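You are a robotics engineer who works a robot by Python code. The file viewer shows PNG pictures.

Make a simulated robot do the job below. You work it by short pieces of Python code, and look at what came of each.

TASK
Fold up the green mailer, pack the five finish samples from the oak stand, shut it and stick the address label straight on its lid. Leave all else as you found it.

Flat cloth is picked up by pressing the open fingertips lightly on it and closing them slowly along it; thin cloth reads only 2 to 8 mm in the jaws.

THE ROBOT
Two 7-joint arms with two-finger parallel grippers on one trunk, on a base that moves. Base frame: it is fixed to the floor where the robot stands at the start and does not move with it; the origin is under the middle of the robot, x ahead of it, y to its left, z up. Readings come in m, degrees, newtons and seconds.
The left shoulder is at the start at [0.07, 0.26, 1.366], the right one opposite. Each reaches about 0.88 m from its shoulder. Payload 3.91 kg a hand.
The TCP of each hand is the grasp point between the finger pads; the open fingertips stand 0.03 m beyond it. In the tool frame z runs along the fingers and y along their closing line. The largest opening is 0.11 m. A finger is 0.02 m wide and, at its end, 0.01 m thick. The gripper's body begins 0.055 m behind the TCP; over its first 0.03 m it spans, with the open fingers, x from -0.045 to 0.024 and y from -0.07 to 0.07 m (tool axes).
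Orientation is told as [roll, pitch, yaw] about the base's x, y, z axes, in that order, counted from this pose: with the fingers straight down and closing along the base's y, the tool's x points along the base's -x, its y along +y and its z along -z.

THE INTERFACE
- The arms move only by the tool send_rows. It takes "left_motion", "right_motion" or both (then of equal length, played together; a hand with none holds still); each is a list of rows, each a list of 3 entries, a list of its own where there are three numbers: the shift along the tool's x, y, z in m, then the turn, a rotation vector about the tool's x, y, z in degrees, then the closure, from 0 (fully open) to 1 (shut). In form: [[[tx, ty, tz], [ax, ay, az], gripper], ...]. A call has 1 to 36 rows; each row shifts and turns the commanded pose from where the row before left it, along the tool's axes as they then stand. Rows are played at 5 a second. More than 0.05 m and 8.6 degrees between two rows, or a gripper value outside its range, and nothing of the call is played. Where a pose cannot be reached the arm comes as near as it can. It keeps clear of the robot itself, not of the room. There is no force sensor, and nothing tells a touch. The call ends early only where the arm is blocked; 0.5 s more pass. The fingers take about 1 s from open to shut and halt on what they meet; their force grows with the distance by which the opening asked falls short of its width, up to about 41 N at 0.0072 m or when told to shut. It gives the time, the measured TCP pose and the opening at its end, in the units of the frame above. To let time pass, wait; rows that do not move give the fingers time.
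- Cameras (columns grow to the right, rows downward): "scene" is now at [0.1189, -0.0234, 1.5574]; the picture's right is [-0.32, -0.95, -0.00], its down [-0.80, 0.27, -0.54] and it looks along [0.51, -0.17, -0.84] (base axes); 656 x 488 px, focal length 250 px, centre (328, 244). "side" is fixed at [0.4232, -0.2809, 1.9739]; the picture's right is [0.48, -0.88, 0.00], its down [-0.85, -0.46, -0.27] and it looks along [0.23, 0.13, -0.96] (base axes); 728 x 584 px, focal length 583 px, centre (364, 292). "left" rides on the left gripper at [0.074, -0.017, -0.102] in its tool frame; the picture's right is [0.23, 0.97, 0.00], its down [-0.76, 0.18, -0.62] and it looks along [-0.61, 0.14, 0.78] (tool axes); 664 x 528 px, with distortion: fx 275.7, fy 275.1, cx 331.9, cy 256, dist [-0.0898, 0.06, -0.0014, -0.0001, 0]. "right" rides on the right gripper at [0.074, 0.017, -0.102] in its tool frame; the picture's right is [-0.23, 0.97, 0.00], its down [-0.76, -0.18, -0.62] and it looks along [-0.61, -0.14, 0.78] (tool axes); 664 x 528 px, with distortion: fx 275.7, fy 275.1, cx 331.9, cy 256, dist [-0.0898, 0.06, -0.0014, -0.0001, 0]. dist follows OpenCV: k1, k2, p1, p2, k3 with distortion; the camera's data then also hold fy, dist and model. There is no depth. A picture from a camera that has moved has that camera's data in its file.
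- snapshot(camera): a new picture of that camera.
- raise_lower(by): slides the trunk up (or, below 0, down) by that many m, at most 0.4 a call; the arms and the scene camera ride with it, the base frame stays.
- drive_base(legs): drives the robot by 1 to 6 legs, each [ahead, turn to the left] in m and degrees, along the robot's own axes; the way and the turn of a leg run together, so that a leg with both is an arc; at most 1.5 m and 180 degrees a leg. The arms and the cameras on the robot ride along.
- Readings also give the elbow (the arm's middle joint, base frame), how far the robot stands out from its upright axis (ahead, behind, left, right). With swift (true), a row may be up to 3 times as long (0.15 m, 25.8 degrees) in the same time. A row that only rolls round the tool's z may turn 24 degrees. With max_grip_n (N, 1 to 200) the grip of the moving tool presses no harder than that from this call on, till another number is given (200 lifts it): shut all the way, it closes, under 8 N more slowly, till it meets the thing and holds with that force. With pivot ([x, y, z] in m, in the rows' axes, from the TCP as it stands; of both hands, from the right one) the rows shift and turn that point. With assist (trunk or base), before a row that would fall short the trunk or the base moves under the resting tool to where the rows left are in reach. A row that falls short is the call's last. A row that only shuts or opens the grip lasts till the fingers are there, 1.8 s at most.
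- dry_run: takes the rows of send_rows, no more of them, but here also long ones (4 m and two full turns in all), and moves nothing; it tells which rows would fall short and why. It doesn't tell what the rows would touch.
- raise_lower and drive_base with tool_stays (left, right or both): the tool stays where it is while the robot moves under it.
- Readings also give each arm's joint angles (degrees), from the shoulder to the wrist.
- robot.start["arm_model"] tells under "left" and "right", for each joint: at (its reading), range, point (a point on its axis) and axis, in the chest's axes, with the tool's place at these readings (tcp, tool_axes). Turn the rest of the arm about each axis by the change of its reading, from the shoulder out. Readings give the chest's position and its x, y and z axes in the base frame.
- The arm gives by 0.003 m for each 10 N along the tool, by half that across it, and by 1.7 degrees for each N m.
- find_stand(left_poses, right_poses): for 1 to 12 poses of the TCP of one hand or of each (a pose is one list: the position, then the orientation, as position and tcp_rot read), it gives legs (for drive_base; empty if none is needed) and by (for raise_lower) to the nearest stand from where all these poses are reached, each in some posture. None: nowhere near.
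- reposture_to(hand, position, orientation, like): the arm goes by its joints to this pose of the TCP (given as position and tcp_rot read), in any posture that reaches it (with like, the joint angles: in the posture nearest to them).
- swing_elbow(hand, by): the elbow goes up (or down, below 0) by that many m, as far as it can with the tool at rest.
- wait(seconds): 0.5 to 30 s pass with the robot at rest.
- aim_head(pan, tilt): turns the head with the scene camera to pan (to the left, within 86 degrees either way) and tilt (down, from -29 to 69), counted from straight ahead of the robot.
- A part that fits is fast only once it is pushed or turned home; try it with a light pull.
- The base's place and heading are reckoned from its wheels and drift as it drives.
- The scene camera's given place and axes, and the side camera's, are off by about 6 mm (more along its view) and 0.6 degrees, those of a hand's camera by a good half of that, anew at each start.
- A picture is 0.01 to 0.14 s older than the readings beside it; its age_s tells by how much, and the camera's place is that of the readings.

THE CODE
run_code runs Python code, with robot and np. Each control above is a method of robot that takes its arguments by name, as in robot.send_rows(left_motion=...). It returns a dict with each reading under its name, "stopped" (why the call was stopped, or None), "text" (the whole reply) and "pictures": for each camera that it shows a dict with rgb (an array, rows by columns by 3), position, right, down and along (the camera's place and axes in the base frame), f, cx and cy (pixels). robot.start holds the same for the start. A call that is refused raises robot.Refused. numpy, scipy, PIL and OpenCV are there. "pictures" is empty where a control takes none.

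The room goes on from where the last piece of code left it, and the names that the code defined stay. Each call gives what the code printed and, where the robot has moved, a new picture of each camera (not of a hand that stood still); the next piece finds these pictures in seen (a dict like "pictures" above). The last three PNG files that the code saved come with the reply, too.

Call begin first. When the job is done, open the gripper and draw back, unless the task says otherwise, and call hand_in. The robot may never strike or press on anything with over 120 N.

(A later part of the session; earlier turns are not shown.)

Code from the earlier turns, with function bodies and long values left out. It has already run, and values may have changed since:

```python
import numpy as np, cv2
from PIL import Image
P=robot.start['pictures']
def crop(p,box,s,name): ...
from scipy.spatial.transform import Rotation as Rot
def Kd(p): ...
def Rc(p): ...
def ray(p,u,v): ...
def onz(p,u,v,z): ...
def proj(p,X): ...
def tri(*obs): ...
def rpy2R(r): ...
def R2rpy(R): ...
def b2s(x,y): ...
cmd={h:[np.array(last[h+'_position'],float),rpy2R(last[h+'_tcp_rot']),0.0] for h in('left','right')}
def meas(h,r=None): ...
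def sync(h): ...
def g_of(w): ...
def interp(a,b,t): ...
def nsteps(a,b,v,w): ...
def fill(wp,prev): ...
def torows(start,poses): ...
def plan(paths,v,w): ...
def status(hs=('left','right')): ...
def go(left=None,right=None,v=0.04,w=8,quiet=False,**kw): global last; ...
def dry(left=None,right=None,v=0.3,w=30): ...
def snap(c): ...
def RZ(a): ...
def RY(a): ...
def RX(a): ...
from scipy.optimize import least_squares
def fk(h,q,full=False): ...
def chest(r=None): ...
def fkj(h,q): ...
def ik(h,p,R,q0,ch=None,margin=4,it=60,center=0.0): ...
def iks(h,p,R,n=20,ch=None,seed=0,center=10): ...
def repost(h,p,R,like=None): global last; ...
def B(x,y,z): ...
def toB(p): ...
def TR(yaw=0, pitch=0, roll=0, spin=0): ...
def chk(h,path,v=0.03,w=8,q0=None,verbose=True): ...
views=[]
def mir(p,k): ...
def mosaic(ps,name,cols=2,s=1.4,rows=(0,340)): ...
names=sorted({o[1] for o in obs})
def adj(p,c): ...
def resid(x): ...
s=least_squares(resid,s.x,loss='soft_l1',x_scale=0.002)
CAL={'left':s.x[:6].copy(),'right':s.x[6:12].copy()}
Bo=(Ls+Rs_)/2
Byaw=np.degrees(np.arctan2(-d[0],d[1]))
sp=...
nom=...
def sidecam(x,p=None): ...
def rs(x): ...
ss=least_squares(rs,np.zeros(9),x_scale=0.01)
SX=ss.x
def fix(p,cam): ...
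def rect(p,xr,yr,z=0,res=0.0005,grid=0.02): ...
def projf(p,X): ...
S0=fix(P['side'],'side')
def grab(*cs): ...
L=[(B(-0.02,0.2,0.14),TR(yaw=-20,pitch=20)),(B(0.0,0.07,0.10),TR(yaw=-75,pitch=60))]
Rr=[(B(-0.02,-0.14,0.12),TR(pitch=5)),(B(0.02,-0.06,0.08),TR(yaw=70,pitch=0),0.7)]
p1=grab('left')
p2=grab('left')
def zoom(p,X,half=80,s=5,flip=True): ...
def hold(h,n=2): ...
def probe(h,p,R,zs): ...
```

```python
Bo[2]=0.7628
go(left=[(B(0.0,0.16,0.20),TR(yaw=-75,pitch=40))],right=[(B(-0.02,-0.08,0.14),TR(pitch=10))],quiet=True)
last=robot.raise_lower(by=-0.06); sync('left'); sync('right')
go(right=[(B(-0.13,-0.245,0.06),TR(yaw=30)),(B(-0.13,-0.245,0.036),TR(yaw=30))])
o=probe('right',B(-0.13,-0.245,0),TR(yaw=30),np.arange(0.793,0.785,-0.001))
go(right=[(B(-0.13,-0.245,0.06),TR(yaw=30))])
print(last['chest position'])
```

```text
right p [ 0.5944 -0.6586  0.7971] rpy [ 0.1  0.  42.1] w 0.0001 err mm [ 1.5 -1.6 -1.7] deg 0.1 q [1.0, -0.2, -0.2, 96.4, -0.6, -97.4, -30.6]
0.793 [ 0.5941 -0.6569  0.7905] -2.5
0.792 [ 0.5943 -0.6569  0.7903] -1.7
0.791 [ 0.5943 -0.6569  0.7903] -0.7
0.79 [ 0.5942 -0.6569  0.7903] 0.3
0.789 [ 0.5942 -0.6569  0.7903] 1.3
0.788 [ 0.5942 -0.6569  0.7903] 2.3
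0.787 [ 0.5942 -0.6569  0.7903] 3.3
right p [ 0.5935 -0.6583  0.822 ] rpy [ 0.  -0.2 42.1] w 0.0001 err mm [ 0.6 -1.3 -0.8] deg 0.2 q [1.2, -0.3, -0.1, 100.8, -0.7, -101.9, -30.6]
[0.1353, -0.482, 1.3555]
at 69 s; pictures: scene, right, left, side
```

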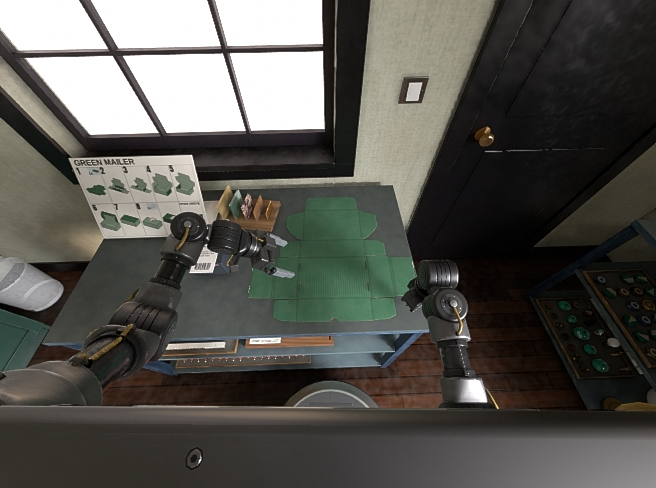

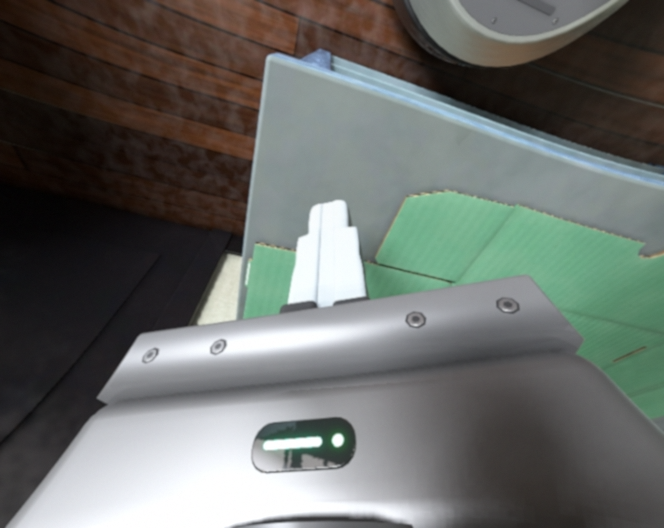

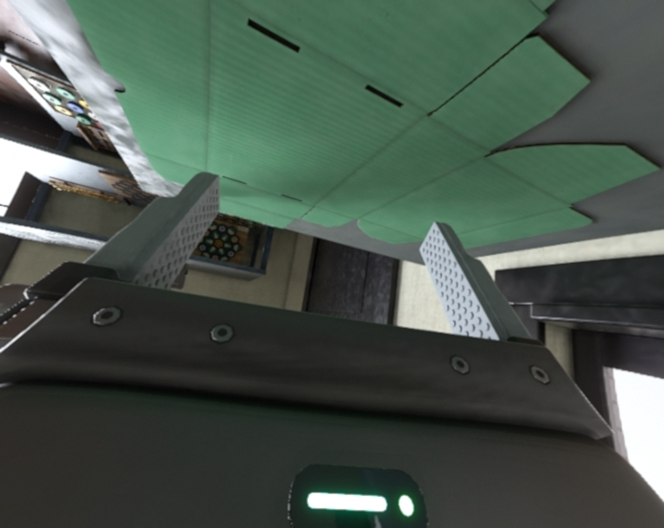

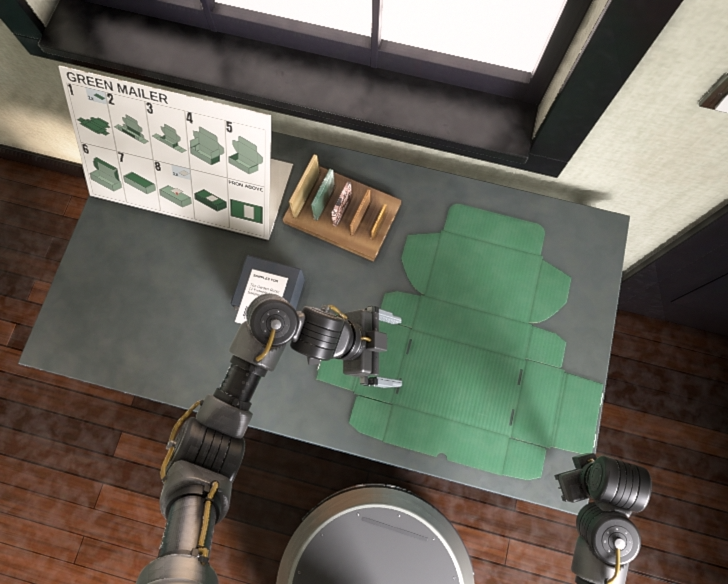

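```python
Bo[2]=0.7603; T=0.0025
dv=s.x[12+3*len(names):].reshape(-1,6)
V=[adj(adj(v,CAL[v['cam']]),dv[i]) for i,v in enumerate(views[:10])]
def enh(im):
    g=im.astype(float); m=cv2.GaussianBlur(g,(0,0),25); return np.clip((g-m)*3+128,0,255).astype(np.uint8)
a=rect(V[2],(-0.17,0.1),(0.09,0.30),z=0.0029,res=0.00025,grid=0.01); b=rect(V[7],(-0.17,0.1),(-0.30,-0.09),z=0.0029,res=0.00025,grid=0.01)
Image.fromarray(np.hstack([a,b])).save('a.png')
def prof(p,xr,yr,axis):
    im=rect(p,xr,yr,z=0.0029,res=0.0002,grid=0).astype(float).sum(2); pr=im.mean(axis)
    co=(np.arange(yr[1],yr[0],-0.0002) if axis==0 else np.arange(xr[1],xr[0],-0.0002))
    from scipy.signal import find_peaks
    pk,pp=find_peaks(-pr,prominence=8); return [(round(co[k]*1000,1),round(q)) for k,q in zip(pk,pp['prominences'])]
for i,sg in((2,1),(6,1),(3,-1),(7,-1)):
    yr=sorted((sg*0.11,sg*0.225)); print(i,'mid',prof(V[i],(-0.02,0.02),yr,0)); yr=sorted((sg*0.11,sg*0.135)); print('  ear',prof(V[i],(-0.13,-0.09),yr,0),'slot',prof(V[i],(-0.05,-0.035),yr,0))
    print('  front',prof(V[i],(-0.095,-0.07),sorted((sg*0.06,sg*0.11)),1))
```

```text
2 mid [(np.float64(210.8), 46), (np.float64(204.0), 33), (np.float64(188.2), 9), (np.float64(180.6), 12), (np.float64(157.6), 9), (np.float64(150.2), 10), (np.float64(125.6), 47), (np.float64(112.2), 12)]
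  ear [(np.float64(123.0), 53)] slot [(np.float64(125.8), 39), (np.float64(119.4), 294), (np.float64(112.4), 12)]
  front [(np.float64(-81.2), 43)]
6 mid [(np.float64(211.4), 50), (np.float64(204.6), 37), (np.float64(188.6), 11), (np.float64(181.2), 9), (np.float64(158.0), 9), (np.float64(142.8), 8), (np.float64(125.4), 48)]
  ear [(np.float64(122.6), 55)] slot [(np.float64(125.8), 28), (np.float64(119.4), 344)]
  front []
3 mid [(np.float64(-118.2), 18), (np.float64(-127.0), 54), (np.float64(-141.4), 10), (np.float64(-149.0), 9), (np.float64(-157.2), 9), (np.float64(-164.4), 9), (np.float64(-172.2), 12), (np.float64(-180.2), 11), (np.float64(-187.8), 17), (np.float64(-195.6), 11), (np.float64(-206.6), 25), (np.float64(-213.6), 42)]
  ear [(np.float64(-123.8), 44)] slot [(np.float64(-120.4), 327), (np.float64(-126.8), 40)]
  front [(np.float64(-81.8), 45)]
7 mid [(np.float64(-118.4), 16), (np.float64(-127.2), 55), (np.float64(-141.2), 9), (np.float64(-149.4), 10), (np.float64(-156.8), 10), (np.float64(-164.4), 10), (np.float64(-172.2), 13), (np.float64(-179.6), 11), (np.float64(-187.2), 18), (np.float64(-194.8), 12), (np.float64(-206.2), 30), (np.float64(-213.0), 50), (np.float64(-223.0), 10)]
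  ear [(np.float64(-123.6), 44)] slot [(np.float64(-120.2), 273), (np.float64(-126.6), 40)]
  front [(np.float64(-81.2), 45)]
at 69 s; pictures: a.png
```

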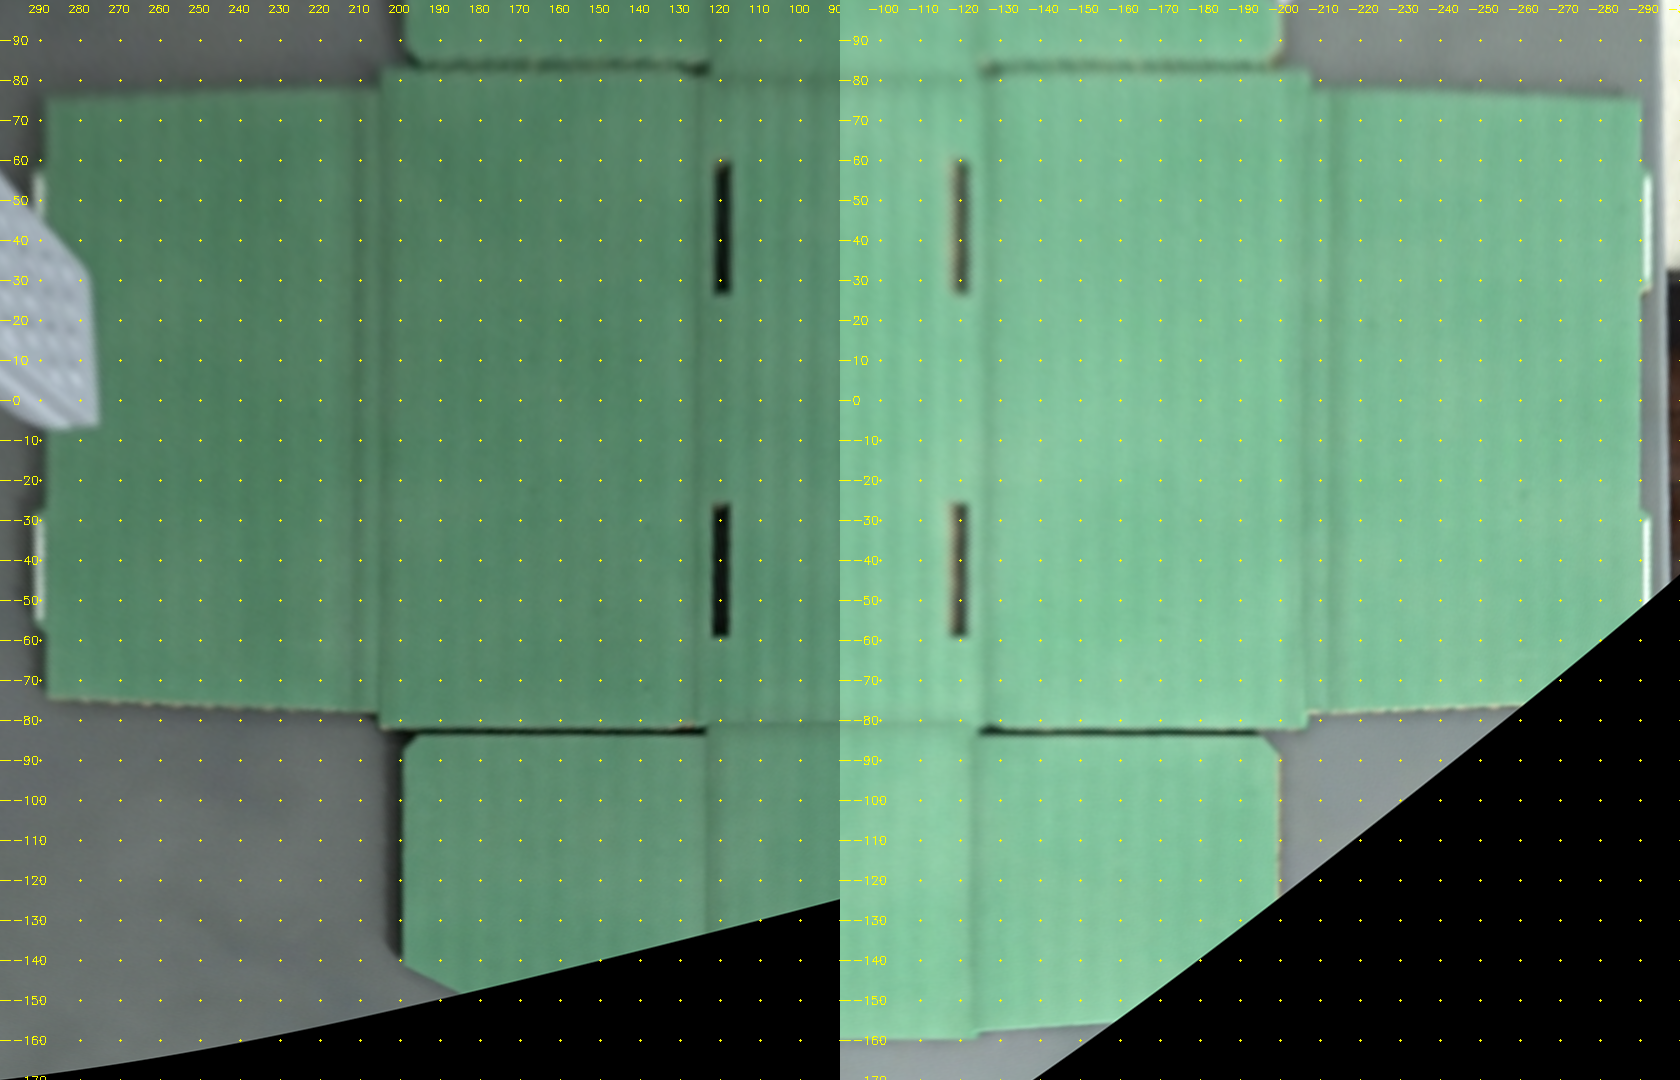

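```python
Bo=B(0,-0.0003,0)
PAN={}
def addp(n,par,hp,ax,poly): PAN[n]=(par,np.array(list(hp)+[1.25])/1000,np.array(ax,float),np.array([list(q)+[1.25] for q in poly])/1000)
addp('base',None,(0,0),(0,0,1),[(-81.3,-126.3),(81.3,-126.3),(81.3,126.3),(-81.3,126.3)])
addp('F','base',(-81.3,0),(0,1,0),[(-81.3,-123.2),(-159.7,-123.2),(-159.7,123.2),(-81.3,123.2)])
addp('K','base',(81.3,0),(0,-1,0),[(81.3,-123.2),(159.5,-123.2),(159.5,123.2),(81.3,123.2)])
addp('lid','K',(159.5,0),(0,-1,0),[(159.5,-114.5),(316.7,-114.5),(316.7,114.5),(159.5,114.5)])
addp('tuck','lid',(316.7,0),(0,-1,0),[(316.7,-110.5),(372,-110),(385,-104),(390,-92),(390,92),(385,104),(372,110),(316.7,110.5)])
for S_,g in(('L',1),('R',-1)):
    addp('eF'+S_,'F',(0,g*123.2),(g,0,0),[(-84,g*123.2),(-84,g*195),(-88,g*199),(-141,g*199),(-154.5,g*175),(-157.5,g*123.2)])
    addp('eK'+S_,'K',(0,g*123.2),(g,0,0),[(84,g*123.2),(84,g*195),(88,g*199),(141,g*199),(154.5,g*175),(157.5,g*123.2)])
    addp('o'+S_,'base',(0,g*126.3),(g,0,0),[(-82.5,g*126.3),(-82.5,g*205.3),(82.5,g*205.3),(82.5,g*126.3)])
    addp('r'+S_,'o'+S_,(0,g*205.3),(g,0,0),[(-78.3,g*205.3),(-78.3,g*212.1),(78.3,g*212.1),(78.3,g*205.3)])
    addp('i'+S_,'r'+S_,(0,g*212.1),(g,0,0),[(-78,g*212.1),(-74.7,g*289),(74.7,g*289),(78,g*212.1)])
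    addp('d'+S_,'lid',(0,g*114.5),(g,0,0),[(162,g*114.5),(168,g*137),(186,g*157),(228,g*184),(287,g*184),(310,g*114.5)])
ANG={n:0.0 for n in PAN}
def pT(n,A=None):
    A=A or ANG; par,hp,ax,poly=PAN[n]
    if par is None: return RZ(Byaw),Bo.copy()
    R,t=pT(par,A); Ri=Rot.from_rotvec(ax*np.radians(A[n])).as_matrix(); return R@Ri,R@(hp-Ri@hp)+t
def ppoly(n,A=None):
    R,t=pT(n,A); return PAN[n][3]@R.T+t
def ppt(n,xyz,A=None):
    R,t=pT(n,A); return R@np.array(xyz,float)+t
def gboxes(h,w):
    g=-1 if h=='left' else 1; bs=[]
    for s_ in(1,-1):
        bs.append(((-.01,.01),sorted((s_*w/2,s_*(w/2+.009))),(0.003,.03)))
        bs.append(((-.011,.011),sorted((s_*w/2,s_*(w/2+.015))),(-.055,.003)))
    bs+=[((-.024,.024),(-.065,.065),(-.085,-.055)),((-.045,-.02),(-.022,.022),(-.11,-.055)),((-.04,.04),(-.045,.045),(-.23,-.085)),((.06,.094),(g*.017-.016,g*.017+.016),(-.128,-.095))]
    return bs
def drawline(im,p,a,b,s,off,col):
    X=a+np.linspace(0,1,9)[:,None]*(b-a); ok=((X-p['position'])@Rc(p))[:,2]>0.02
    uv=(projf(p,X)-off+.5)*s-.5
    for i in range(8):
        if ok[i] and ok[i+1] and np.abs(uv[i:i+2]).max()<1e4: cv2.line(im,tuple(np.round(uv[i]*8).astype(int)),tuple(np.round(uv[i+1]*8).astype(int)),col,1,cv2.LINE_AA,3)
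def over(p,box=None,s=2,A=None,pans=None,hands=(),draw=True):
    H,Wd=p['rgb'].shape[:2]; box=box or (0,0,Wd,H)
    im=np.array(Image.fromarray(p['rgb']).crop(box).resize((int((box[2]-box[0])*s),int((box[3]-box[1])*s)),Image.BICUBIC)); off=np.array(box[:2])
    if draw:
        for n in (pans or PAN):
            Q=ppoly(n,A)
            for i in range(len(Q)): drawline(im,p,Q[i],Q[(i+1)%len(Q)],s,off,(255,60,60))
    for h in hands:
        tp,R=meas(h)
        for bx in gboxes(h,last[h+'_gripper_width']):
            C=np.array([[x,y,z] for x in bx[0] for y in bx[1] for z in bx[2]])@R.T+tp
            for i in range(8):
                for k in(1,2,4):
                    if not i&k: drawline(im,p,C[i],C[i|k],s,off,(255,255,0))
    return im
def save(im,n='a.png'): Image.fromarray(np.ascontiguousarray(im)).save(n)
def at(X,R,pt): return np.array(X)-R@np.array(pt,float)
def settle(h,tol=0.0006,n=3):
    # correct the standing error in free air; returns the offset that was added to the command
    tgt=cmd[h][0].copy()
    for i in range(n):
        e=meas(h)[0]-tgt
        if np.abs(e).max()<tol: break
        go(**{h:[(cmd[h][0]-0.8*e,None),(None,None)]},quiet=True)
    return cmd[h][0]-tgt
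def arc(hinge,u,L,ths,pre=0.002,slide=45):
    # tip points (box frame) that lift a flat panel by its edge; u: unit vector from hinge to edge
    out=[];hinge=np.array(hinge,float);u=np.array(u,float);zs=L*np.sin(np.radians(slide))
    for th in ths:
        a=np.radians(th); r=L-pre-0.0015*min(th,slide)/45
        if th<=slide: d,z=r*np.cos(a),r*np.sin(a)
        elif th<=90: d,z=r*np.cos(a)+0.00125*np.sin(a),zs
        else: d,z=zs*np.cos(a)+0.00125*np.sin(a),zs*np.sin(a)
        out.append(hinge+u*d+np.array([0,0,z]))
    return out
Rh=TR(yaw=-90,pitch=30); Ra=TR(roll=4); wa=0.07; pa_=(0,-wa/2,0.03)
Lh=[(at(B(-0.113,0.06,0.06),Rh,(0.01,0,0.03)),Rh,g_of(0.03)),(at(B(-0.113,0.06,0.008),Rh,(0.01,0,0.03)),Rh)]
Rp=[(at(B(-0.113,-0.206,0.03),Ra,pa_),Ra,g_of(wa))]
chk('left',Lh); 
full=Rp+[(at(B(*q),Ra,pa_),Ra) for q in arc((-0.113,-0.1232,0.0006),(0,-1,0),0.0758,range(0,131,10))]
chk('right',full); dry(left=Lh,v=0.05,w=8); dry(right=full,v=0.05,w=8)
```

```text
left worst 0.0 [ 38.  23. -72.  84. -52. -22.  34.]
right worst 0.0 [   9.   -4.  -32.   92.   25. -101.    6.]
every row is in reach
right hand would fall short: row 2, 3, 4, 8, 9, 10, 13, 14, 15 (row 2: the arm would meet the robot's body; short by 0.017 m and 7.0 degrees; another posture of the arm reaches the last pose; with assist the robot looks for a place from which the rows are in reach)
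at 69 s; pictures: scene, side
```

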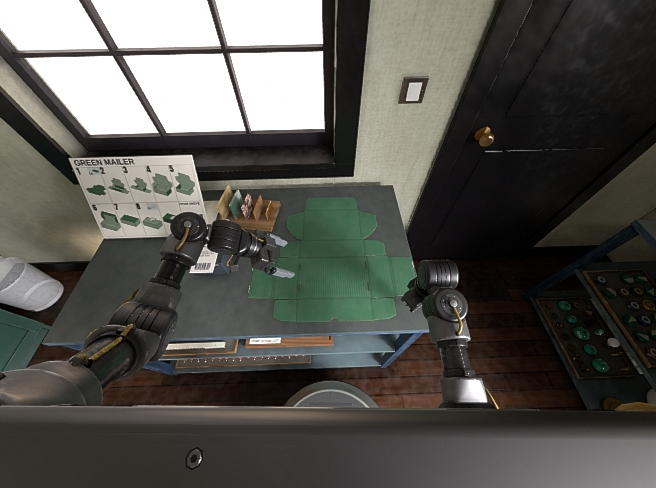

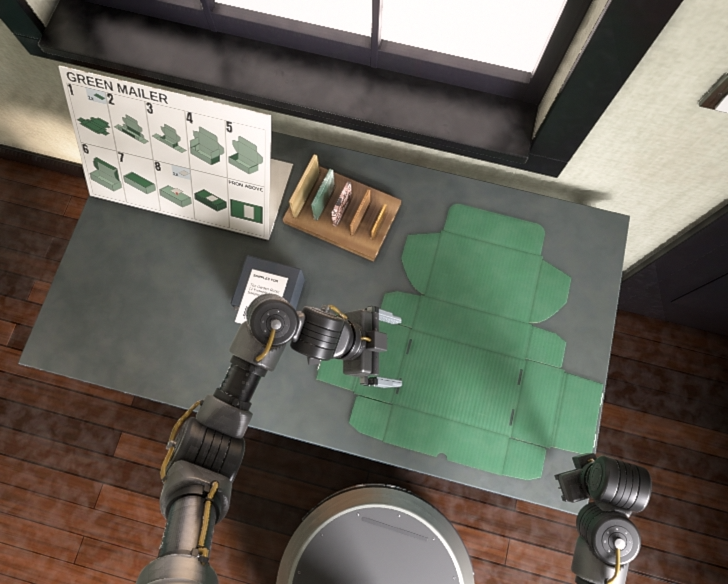

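```python
def elbow(h,by):
    global last
    last=robot.swing_elbow(hand=h,by=by); print(last['stopped'],last[h+'_elbow'],last[h+'_joint angles']); sync(h)
print(last['right_elbow'],last['left_elbow'])
elbow('right',0.06)
dry(right=full,v=0.05,w=8)
```

```text
[0.2909, -0.7191, 0.9798] [0.3292, -0.0666, 1.0528]
None [0.35, -0.776, 0.9916] [10.0, 13.3, -33.0, 94.6, 71.4, -107.5, -70.4]
right hand would fall short: row 2, 3, 4, 8, 9, 10, 11, 12, 13, 14, 15 (row 2: the arm would meet the robot's body; short by 0.013 m and 5.0 degrees; another posture of the arm reaches the last pose; with assist the robot looks for a place from which the rows are in reach)
at 71 s; pictures: scene, side
```

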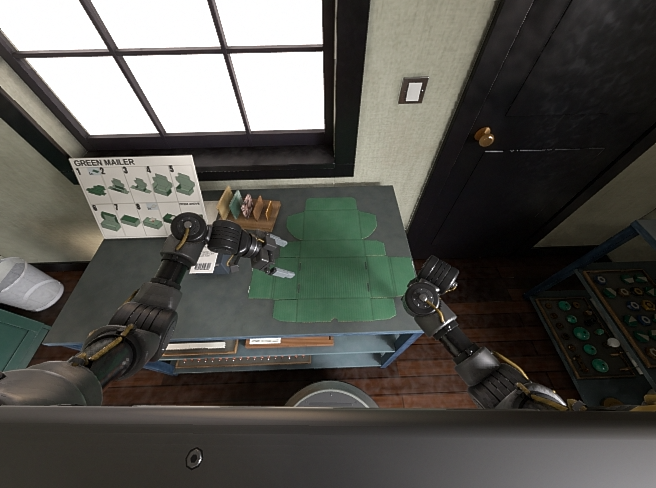

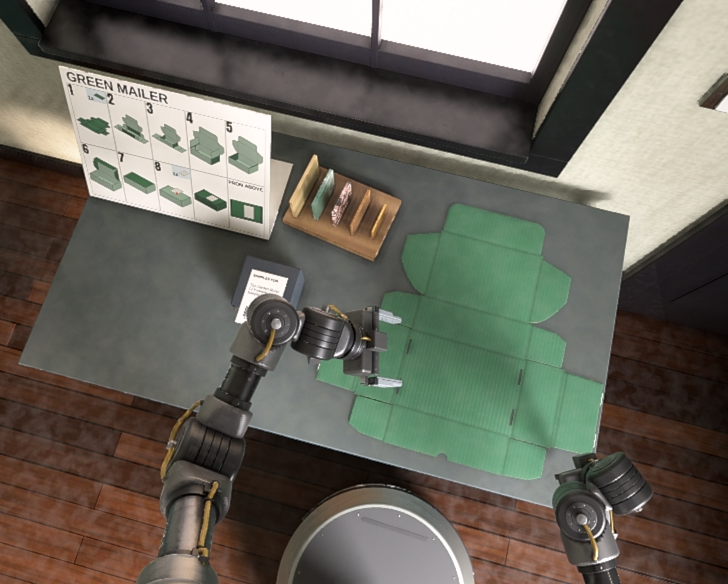

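```python
def trunk(z,**kw):
    global last
    by=z-last['chest position'][2]; by=min(by,last['trunk travel left (down, up)'][1]-0.001)
    last=robot.raise_lower(by=float(by),**kw); sync('left'); sync('right'); print(last['stopped'],last['chest position'])
trunk(1.425)
dry(right=full,v=0.05,w=8); dry(left=Lh,v=0.05,w=8)
chk('right',full)
```

```text
None [0.1366, -0.4839, 1.4245]
every row is in reach
every row is in reach
right worst 0.0 [  8. -10. -26.  78.  33. -87.  -7.]
at 73 s; pictures: scene, right, left, side
```

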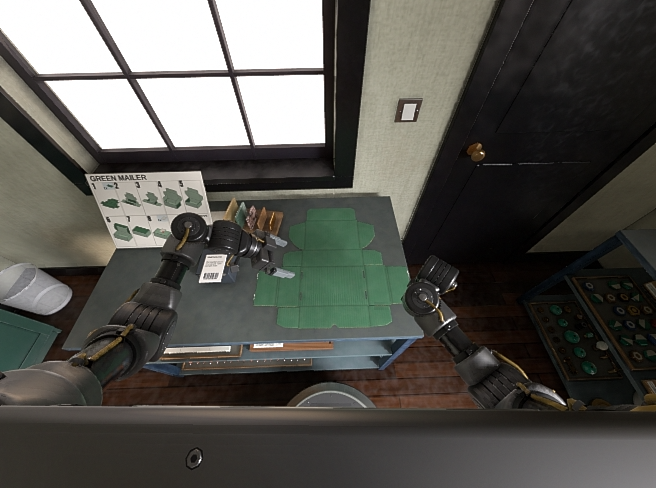

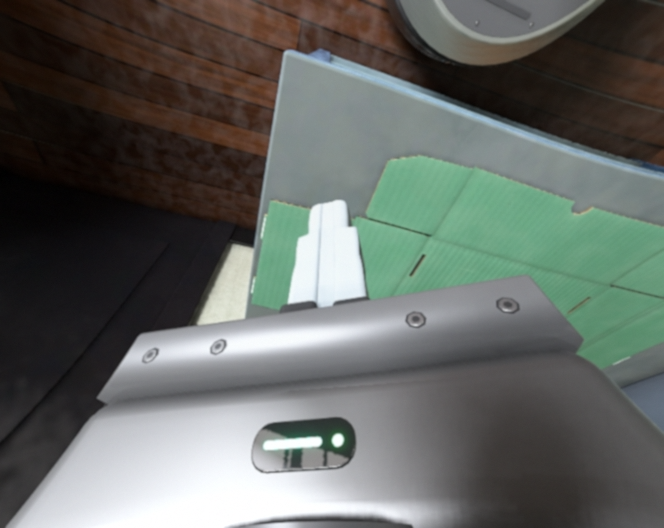

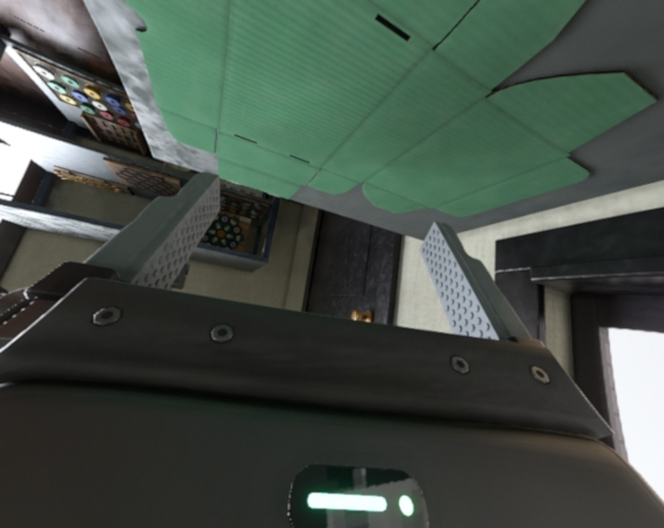

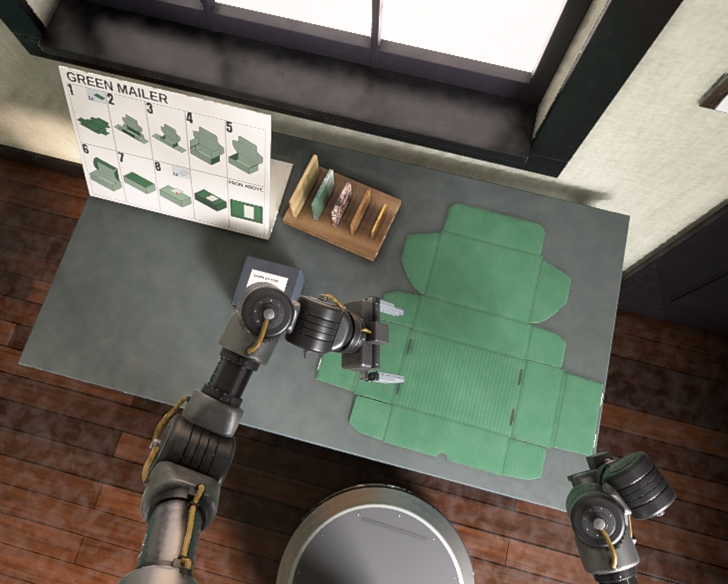

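```python
def tp(h,pt):
    p,R=meas(h); return toB(p+R@np.array(pt,float))
go(left=Lh,quiet=True); 
go(left=[(at(B(-0.113,0.06,T-0.004),Rh,(0.01,0,0.03)),Rh)],v=0.006); print(tp('left',(0.01,0,0.03)))
go(right=Rp+[(at(B(-0.113,-0.204,0.004),Ra,pa_),Ra)]); off=settle('right'); print(off,tp('right',pa_))
pr,pl,ps=grab('right','left','side')
save(over(pr,(100,50,560,350),3,hands=['right']),'a.png'); save(over(ps,(290,180,660,584),3,hands=['left','right']),'b.png')
```

```text
left p [ 0.5447 -0.3496  0.7934] rpy [  0.1 -30.3 -77.9] w 0.0299 err mm [ 0.1 -0.4  3.6] deg 0.3 q [22.8, 12.9, -44.6, 63.7, -53.8, -29.4, 2.2]
[-0.1129  0.0595  0.0022]
right p [ 0.5945 -0.5825  0.798 ] rpy [ 4.1 -0.2 12.2] w 0.0702 err mm [ 0.4 -1.   1.3] deg 0.3 q [5.0, -7.0, -5.8, 77.8, 19.5, -82.8, -14.7]
[-0.0001 -0.0002  0.0006] [-0.1113 -0.2043  0.0057]
at 80 s; pictures: scene, right, left, side, a.png, b.png
```

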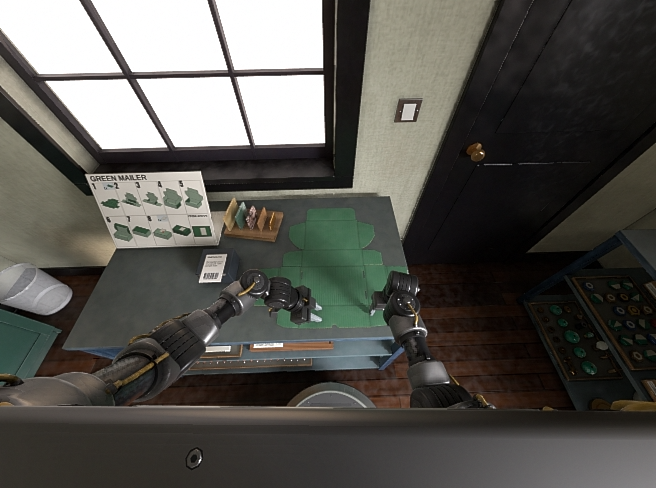

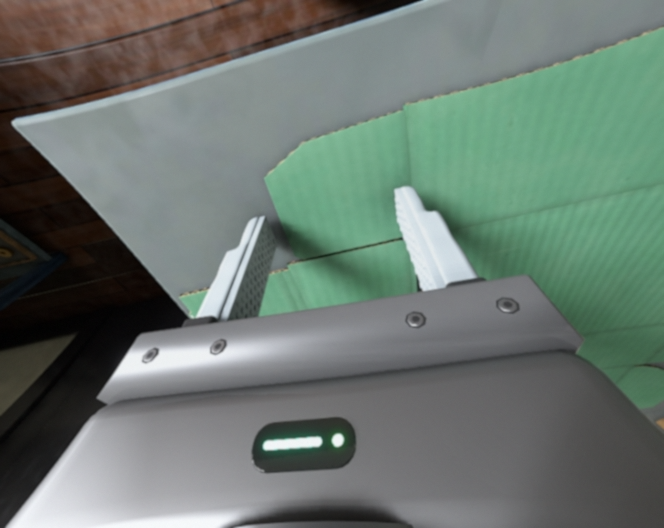

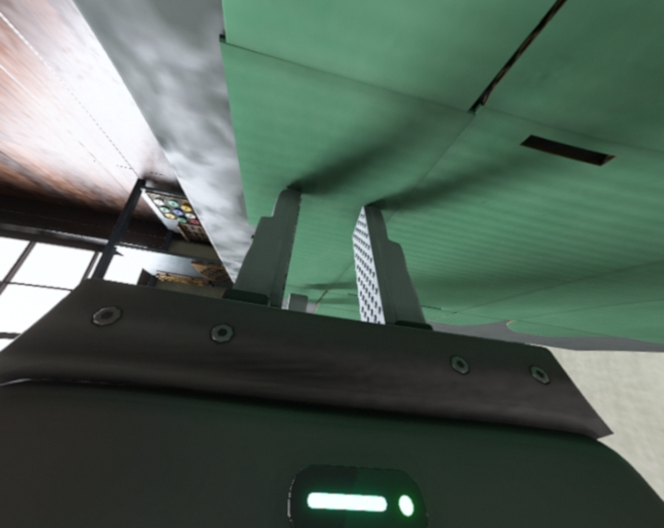

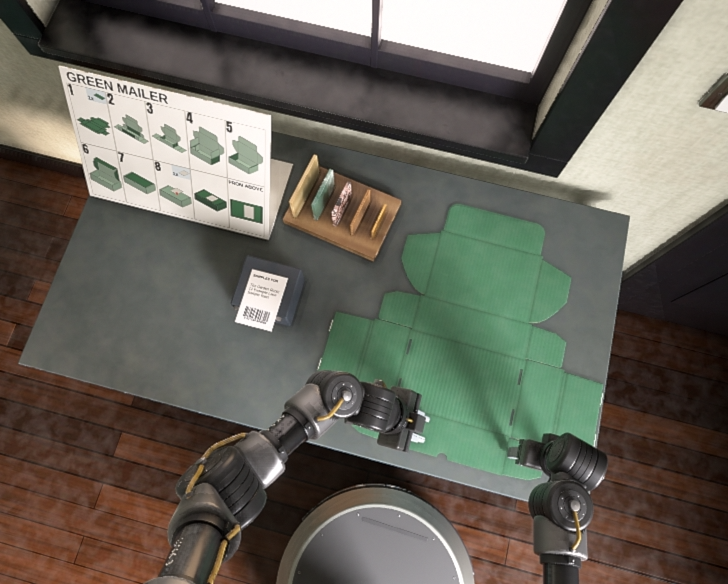

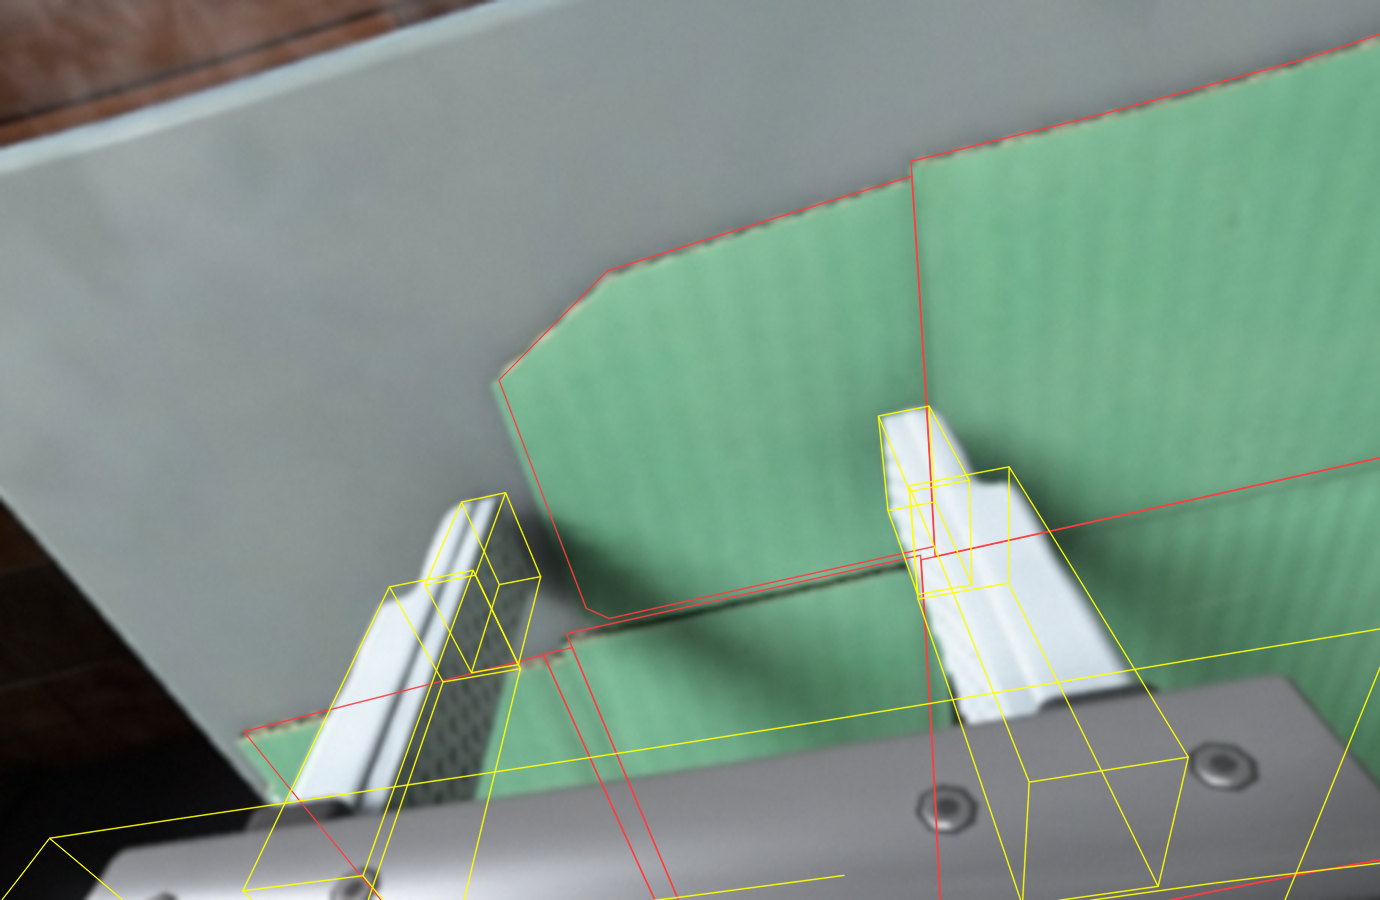

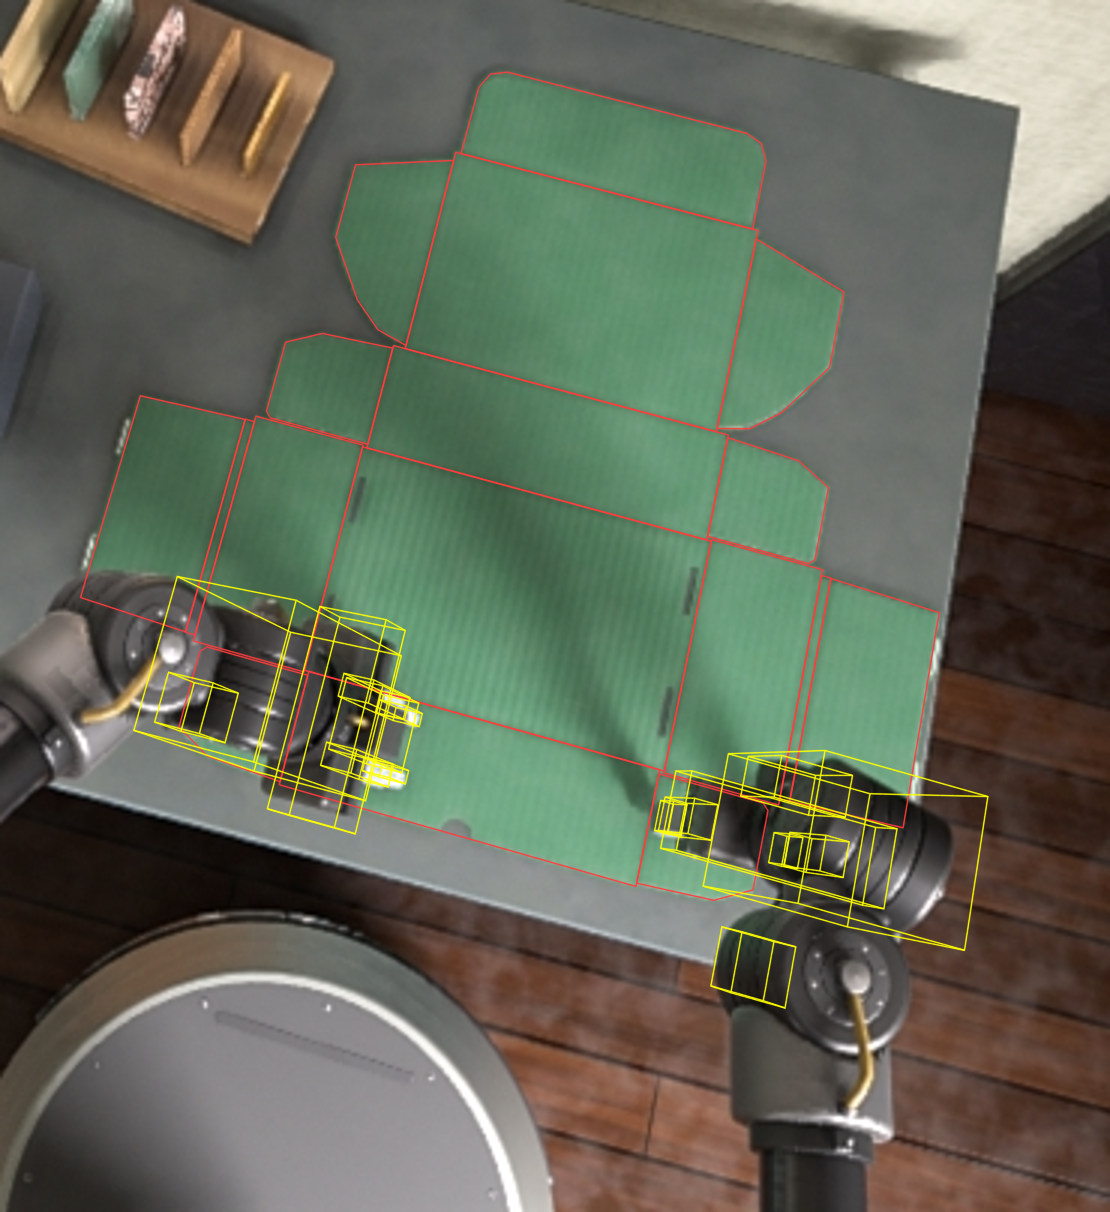

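```python
go(right=[(at(B(-0.113,-0.204,-0.0005),Ra,pa_),Ra)],v=0.003,quiet=True); print(tp('right',pa_))
go(right=[(at(B(-0.113,-0.1968,-0.0003),Ra,pa_),Ra)],v=0.003,quiet=True); print(tp('right',pa_))
pr0=grab('right')
go(right=[(at(B(*q),Ra,pa_),Ra) for q in arc((-0.113,-0.1232,0.0006),(0,-1,0),0.0758,[3,8,15,22,30,38,45],pre=0.0022)]); print(tp('right',pa_))
pr=grab('right'); save(np.hstack([over(pr0,(180,80,480,330),3,draw=False),over(pr,(180,80,480,330),3,A={**ANG,'eFR':45})]))
```

```text
[-0.1109 -0.2029 -0.    ]
[-0.1139 -0.1977 -0.0006]
right p [ 0.5874 -0.5526  0.846 ] rpy [ 4.  -0.1 12.4] w 0.0704 err mm [-0.5 -0.2  1.7] deg 0.4 q [5.0, -4.7, -15.8, 86.6, 23.7, -91.9, -9.3]
[-0.1133 -0.1743  0.0533]
at 84 s; pictures: scene, right, side, a.png
```

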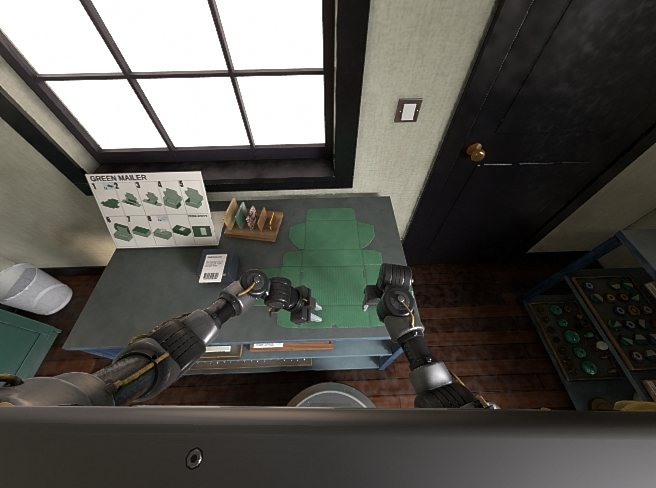

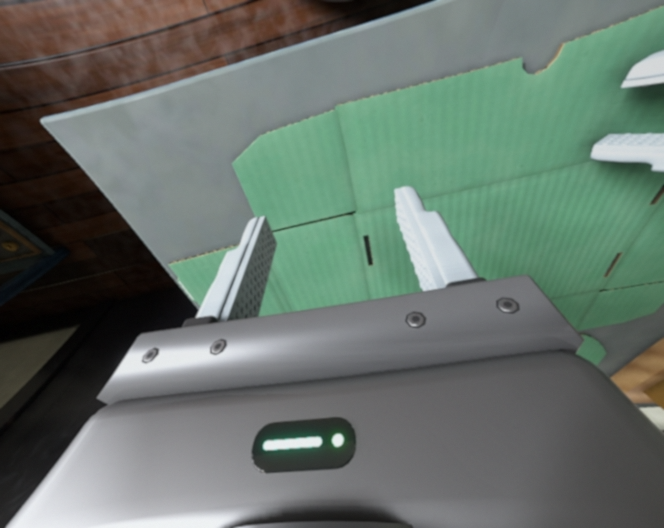

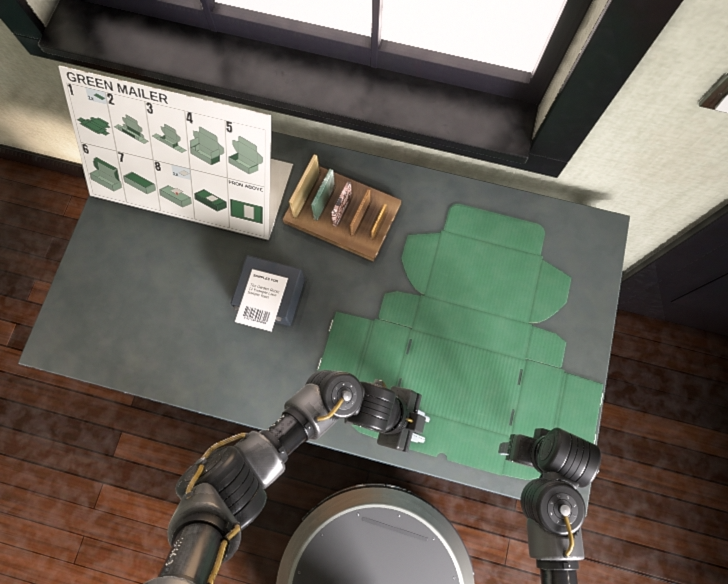

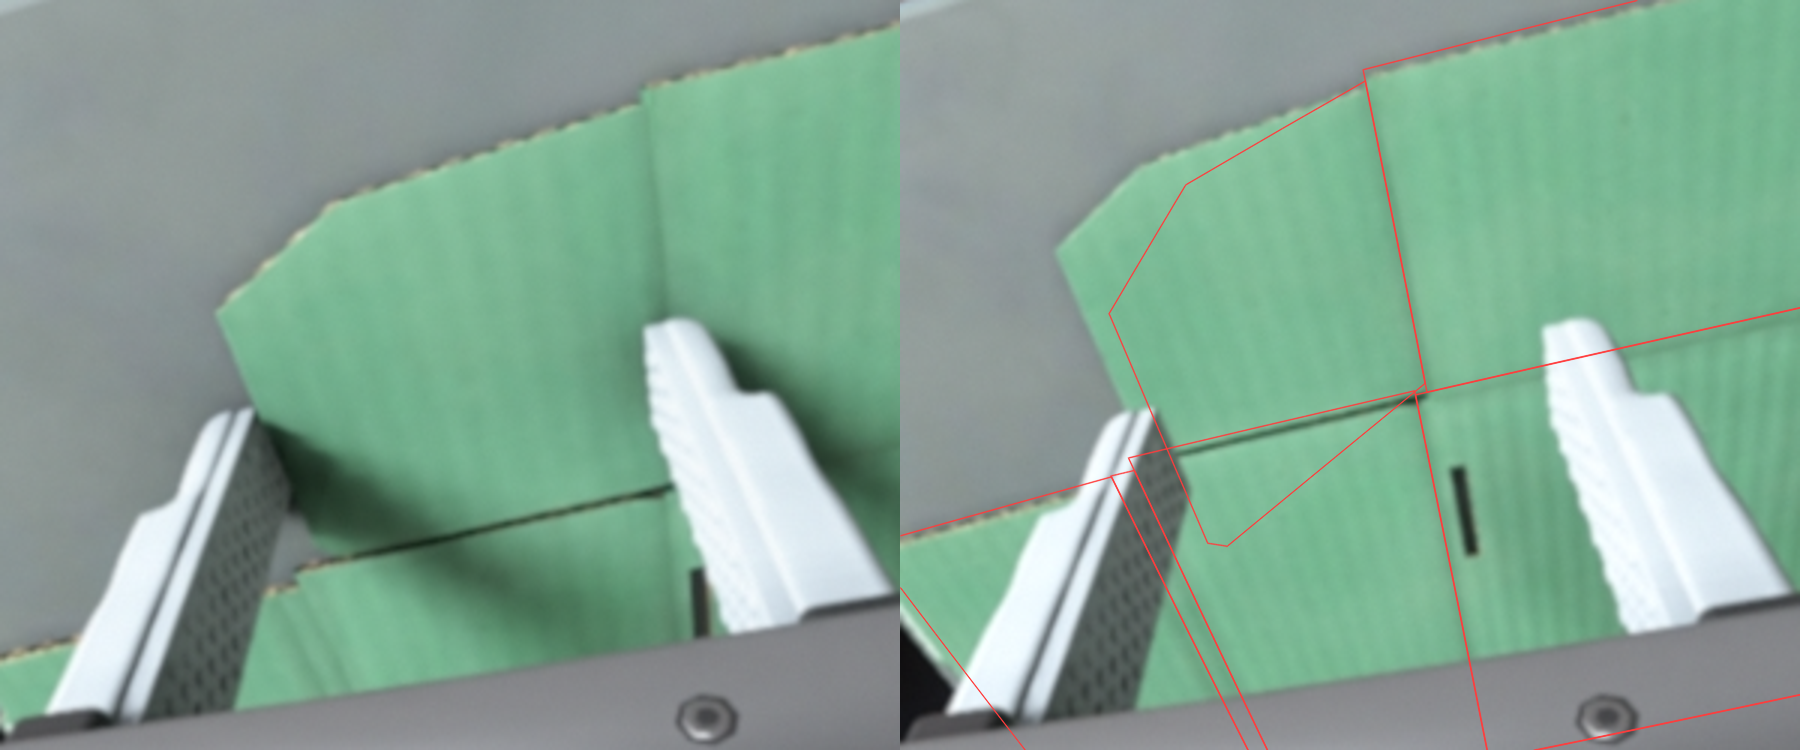

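```python
go(right=[(at(B(-0.113,-0.205,0.02),Ra,pa_),Ra),(at(B(-0.113,-0.205,0.003),Ra,pa_),Ra)],v=0.03,quiet=True)
for y,z in[(-0.205,-0.0015),(-0.200,-0.001),(-0.198,-0.001),(-0.1965,-0.001),(-0.195,-0.001)]:
    go(right=[(at(B(-0.113,y,z),Ra,pa_),Ra)],v=0.003,quiet=True); print(y,z,tp('right',pa_),np.round(R2rpy(meas('right')[1]),1),last['right_gripper_width'],tp('left',(0.01,0,0.03)))
pr0=grab('right')
for y,z in[(-0.195,0.002),(-0.1947,0.006),(-0.194,0.012)]:
    go(right=[(at(B(-0.113,y,z),Ra,pa_),Ra)],v=0.01,quiet=True); print(y,z,tp('right',pa_),np.round(R2rpy(meas('right')[1]),1),last['right_gripper_width'],tp('left',(0.01,0,0.03)))
pr=grab('right'); save(np.hstack([over(pr0,(180,80,480,330),3),over(pr,(180,80,480,330),3,A={**ANG,'eFR':9})]))
```

```text
-0.205 -0.0015 [-0.1123 -0.2066  0.0006] [ 4.  -0.2 12.4] 0.0704 [-0.1128  0.0594  0.0021]
-0.2 -0.001 [-0.1115 -0.201   0.0001] [ 3.9  0.  12.4] 0.0707 [-0.1128  0.0594  0.0021]
-0.198 -0.001 [-0.1124 -0.199  -0.0005] [ 3.9  0.  12.4] 0.0707 [-0.1128  0.0594  0.0021]
-0.1965 -0.001 [-0.1138 -0.1983  0.0006] [ 3.9  0.  12.4] 0.0708 [-0.1128  0.0594  0.0021]
-0.195 -0.001 [-0.1136 -0.1982  0.0007] [ 3.5  0.  12.3] 0.0711 [-0.1128  0.0594  0.0021]
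-0.195 0.002 [-0.1128 -0.1972  0.0011] [ 3.7  0.  12.3] 0.071 [-0.1128  0.0596  0.002 ]
-0.1947 0.006 [-0.1126 -0.1975  0.0067] [ 3.7  0.  12.3] 0.0714 [-0.1128  0.0596  0.002 ]
-0.194 0.012 [-0.1133 -0.1975  0.0129] [ 3.7  0.  12.3] 0.0714 [-0.1128  0.0596  0.002 ]
at 90 s; pictures: scene, right, side, a.png
```

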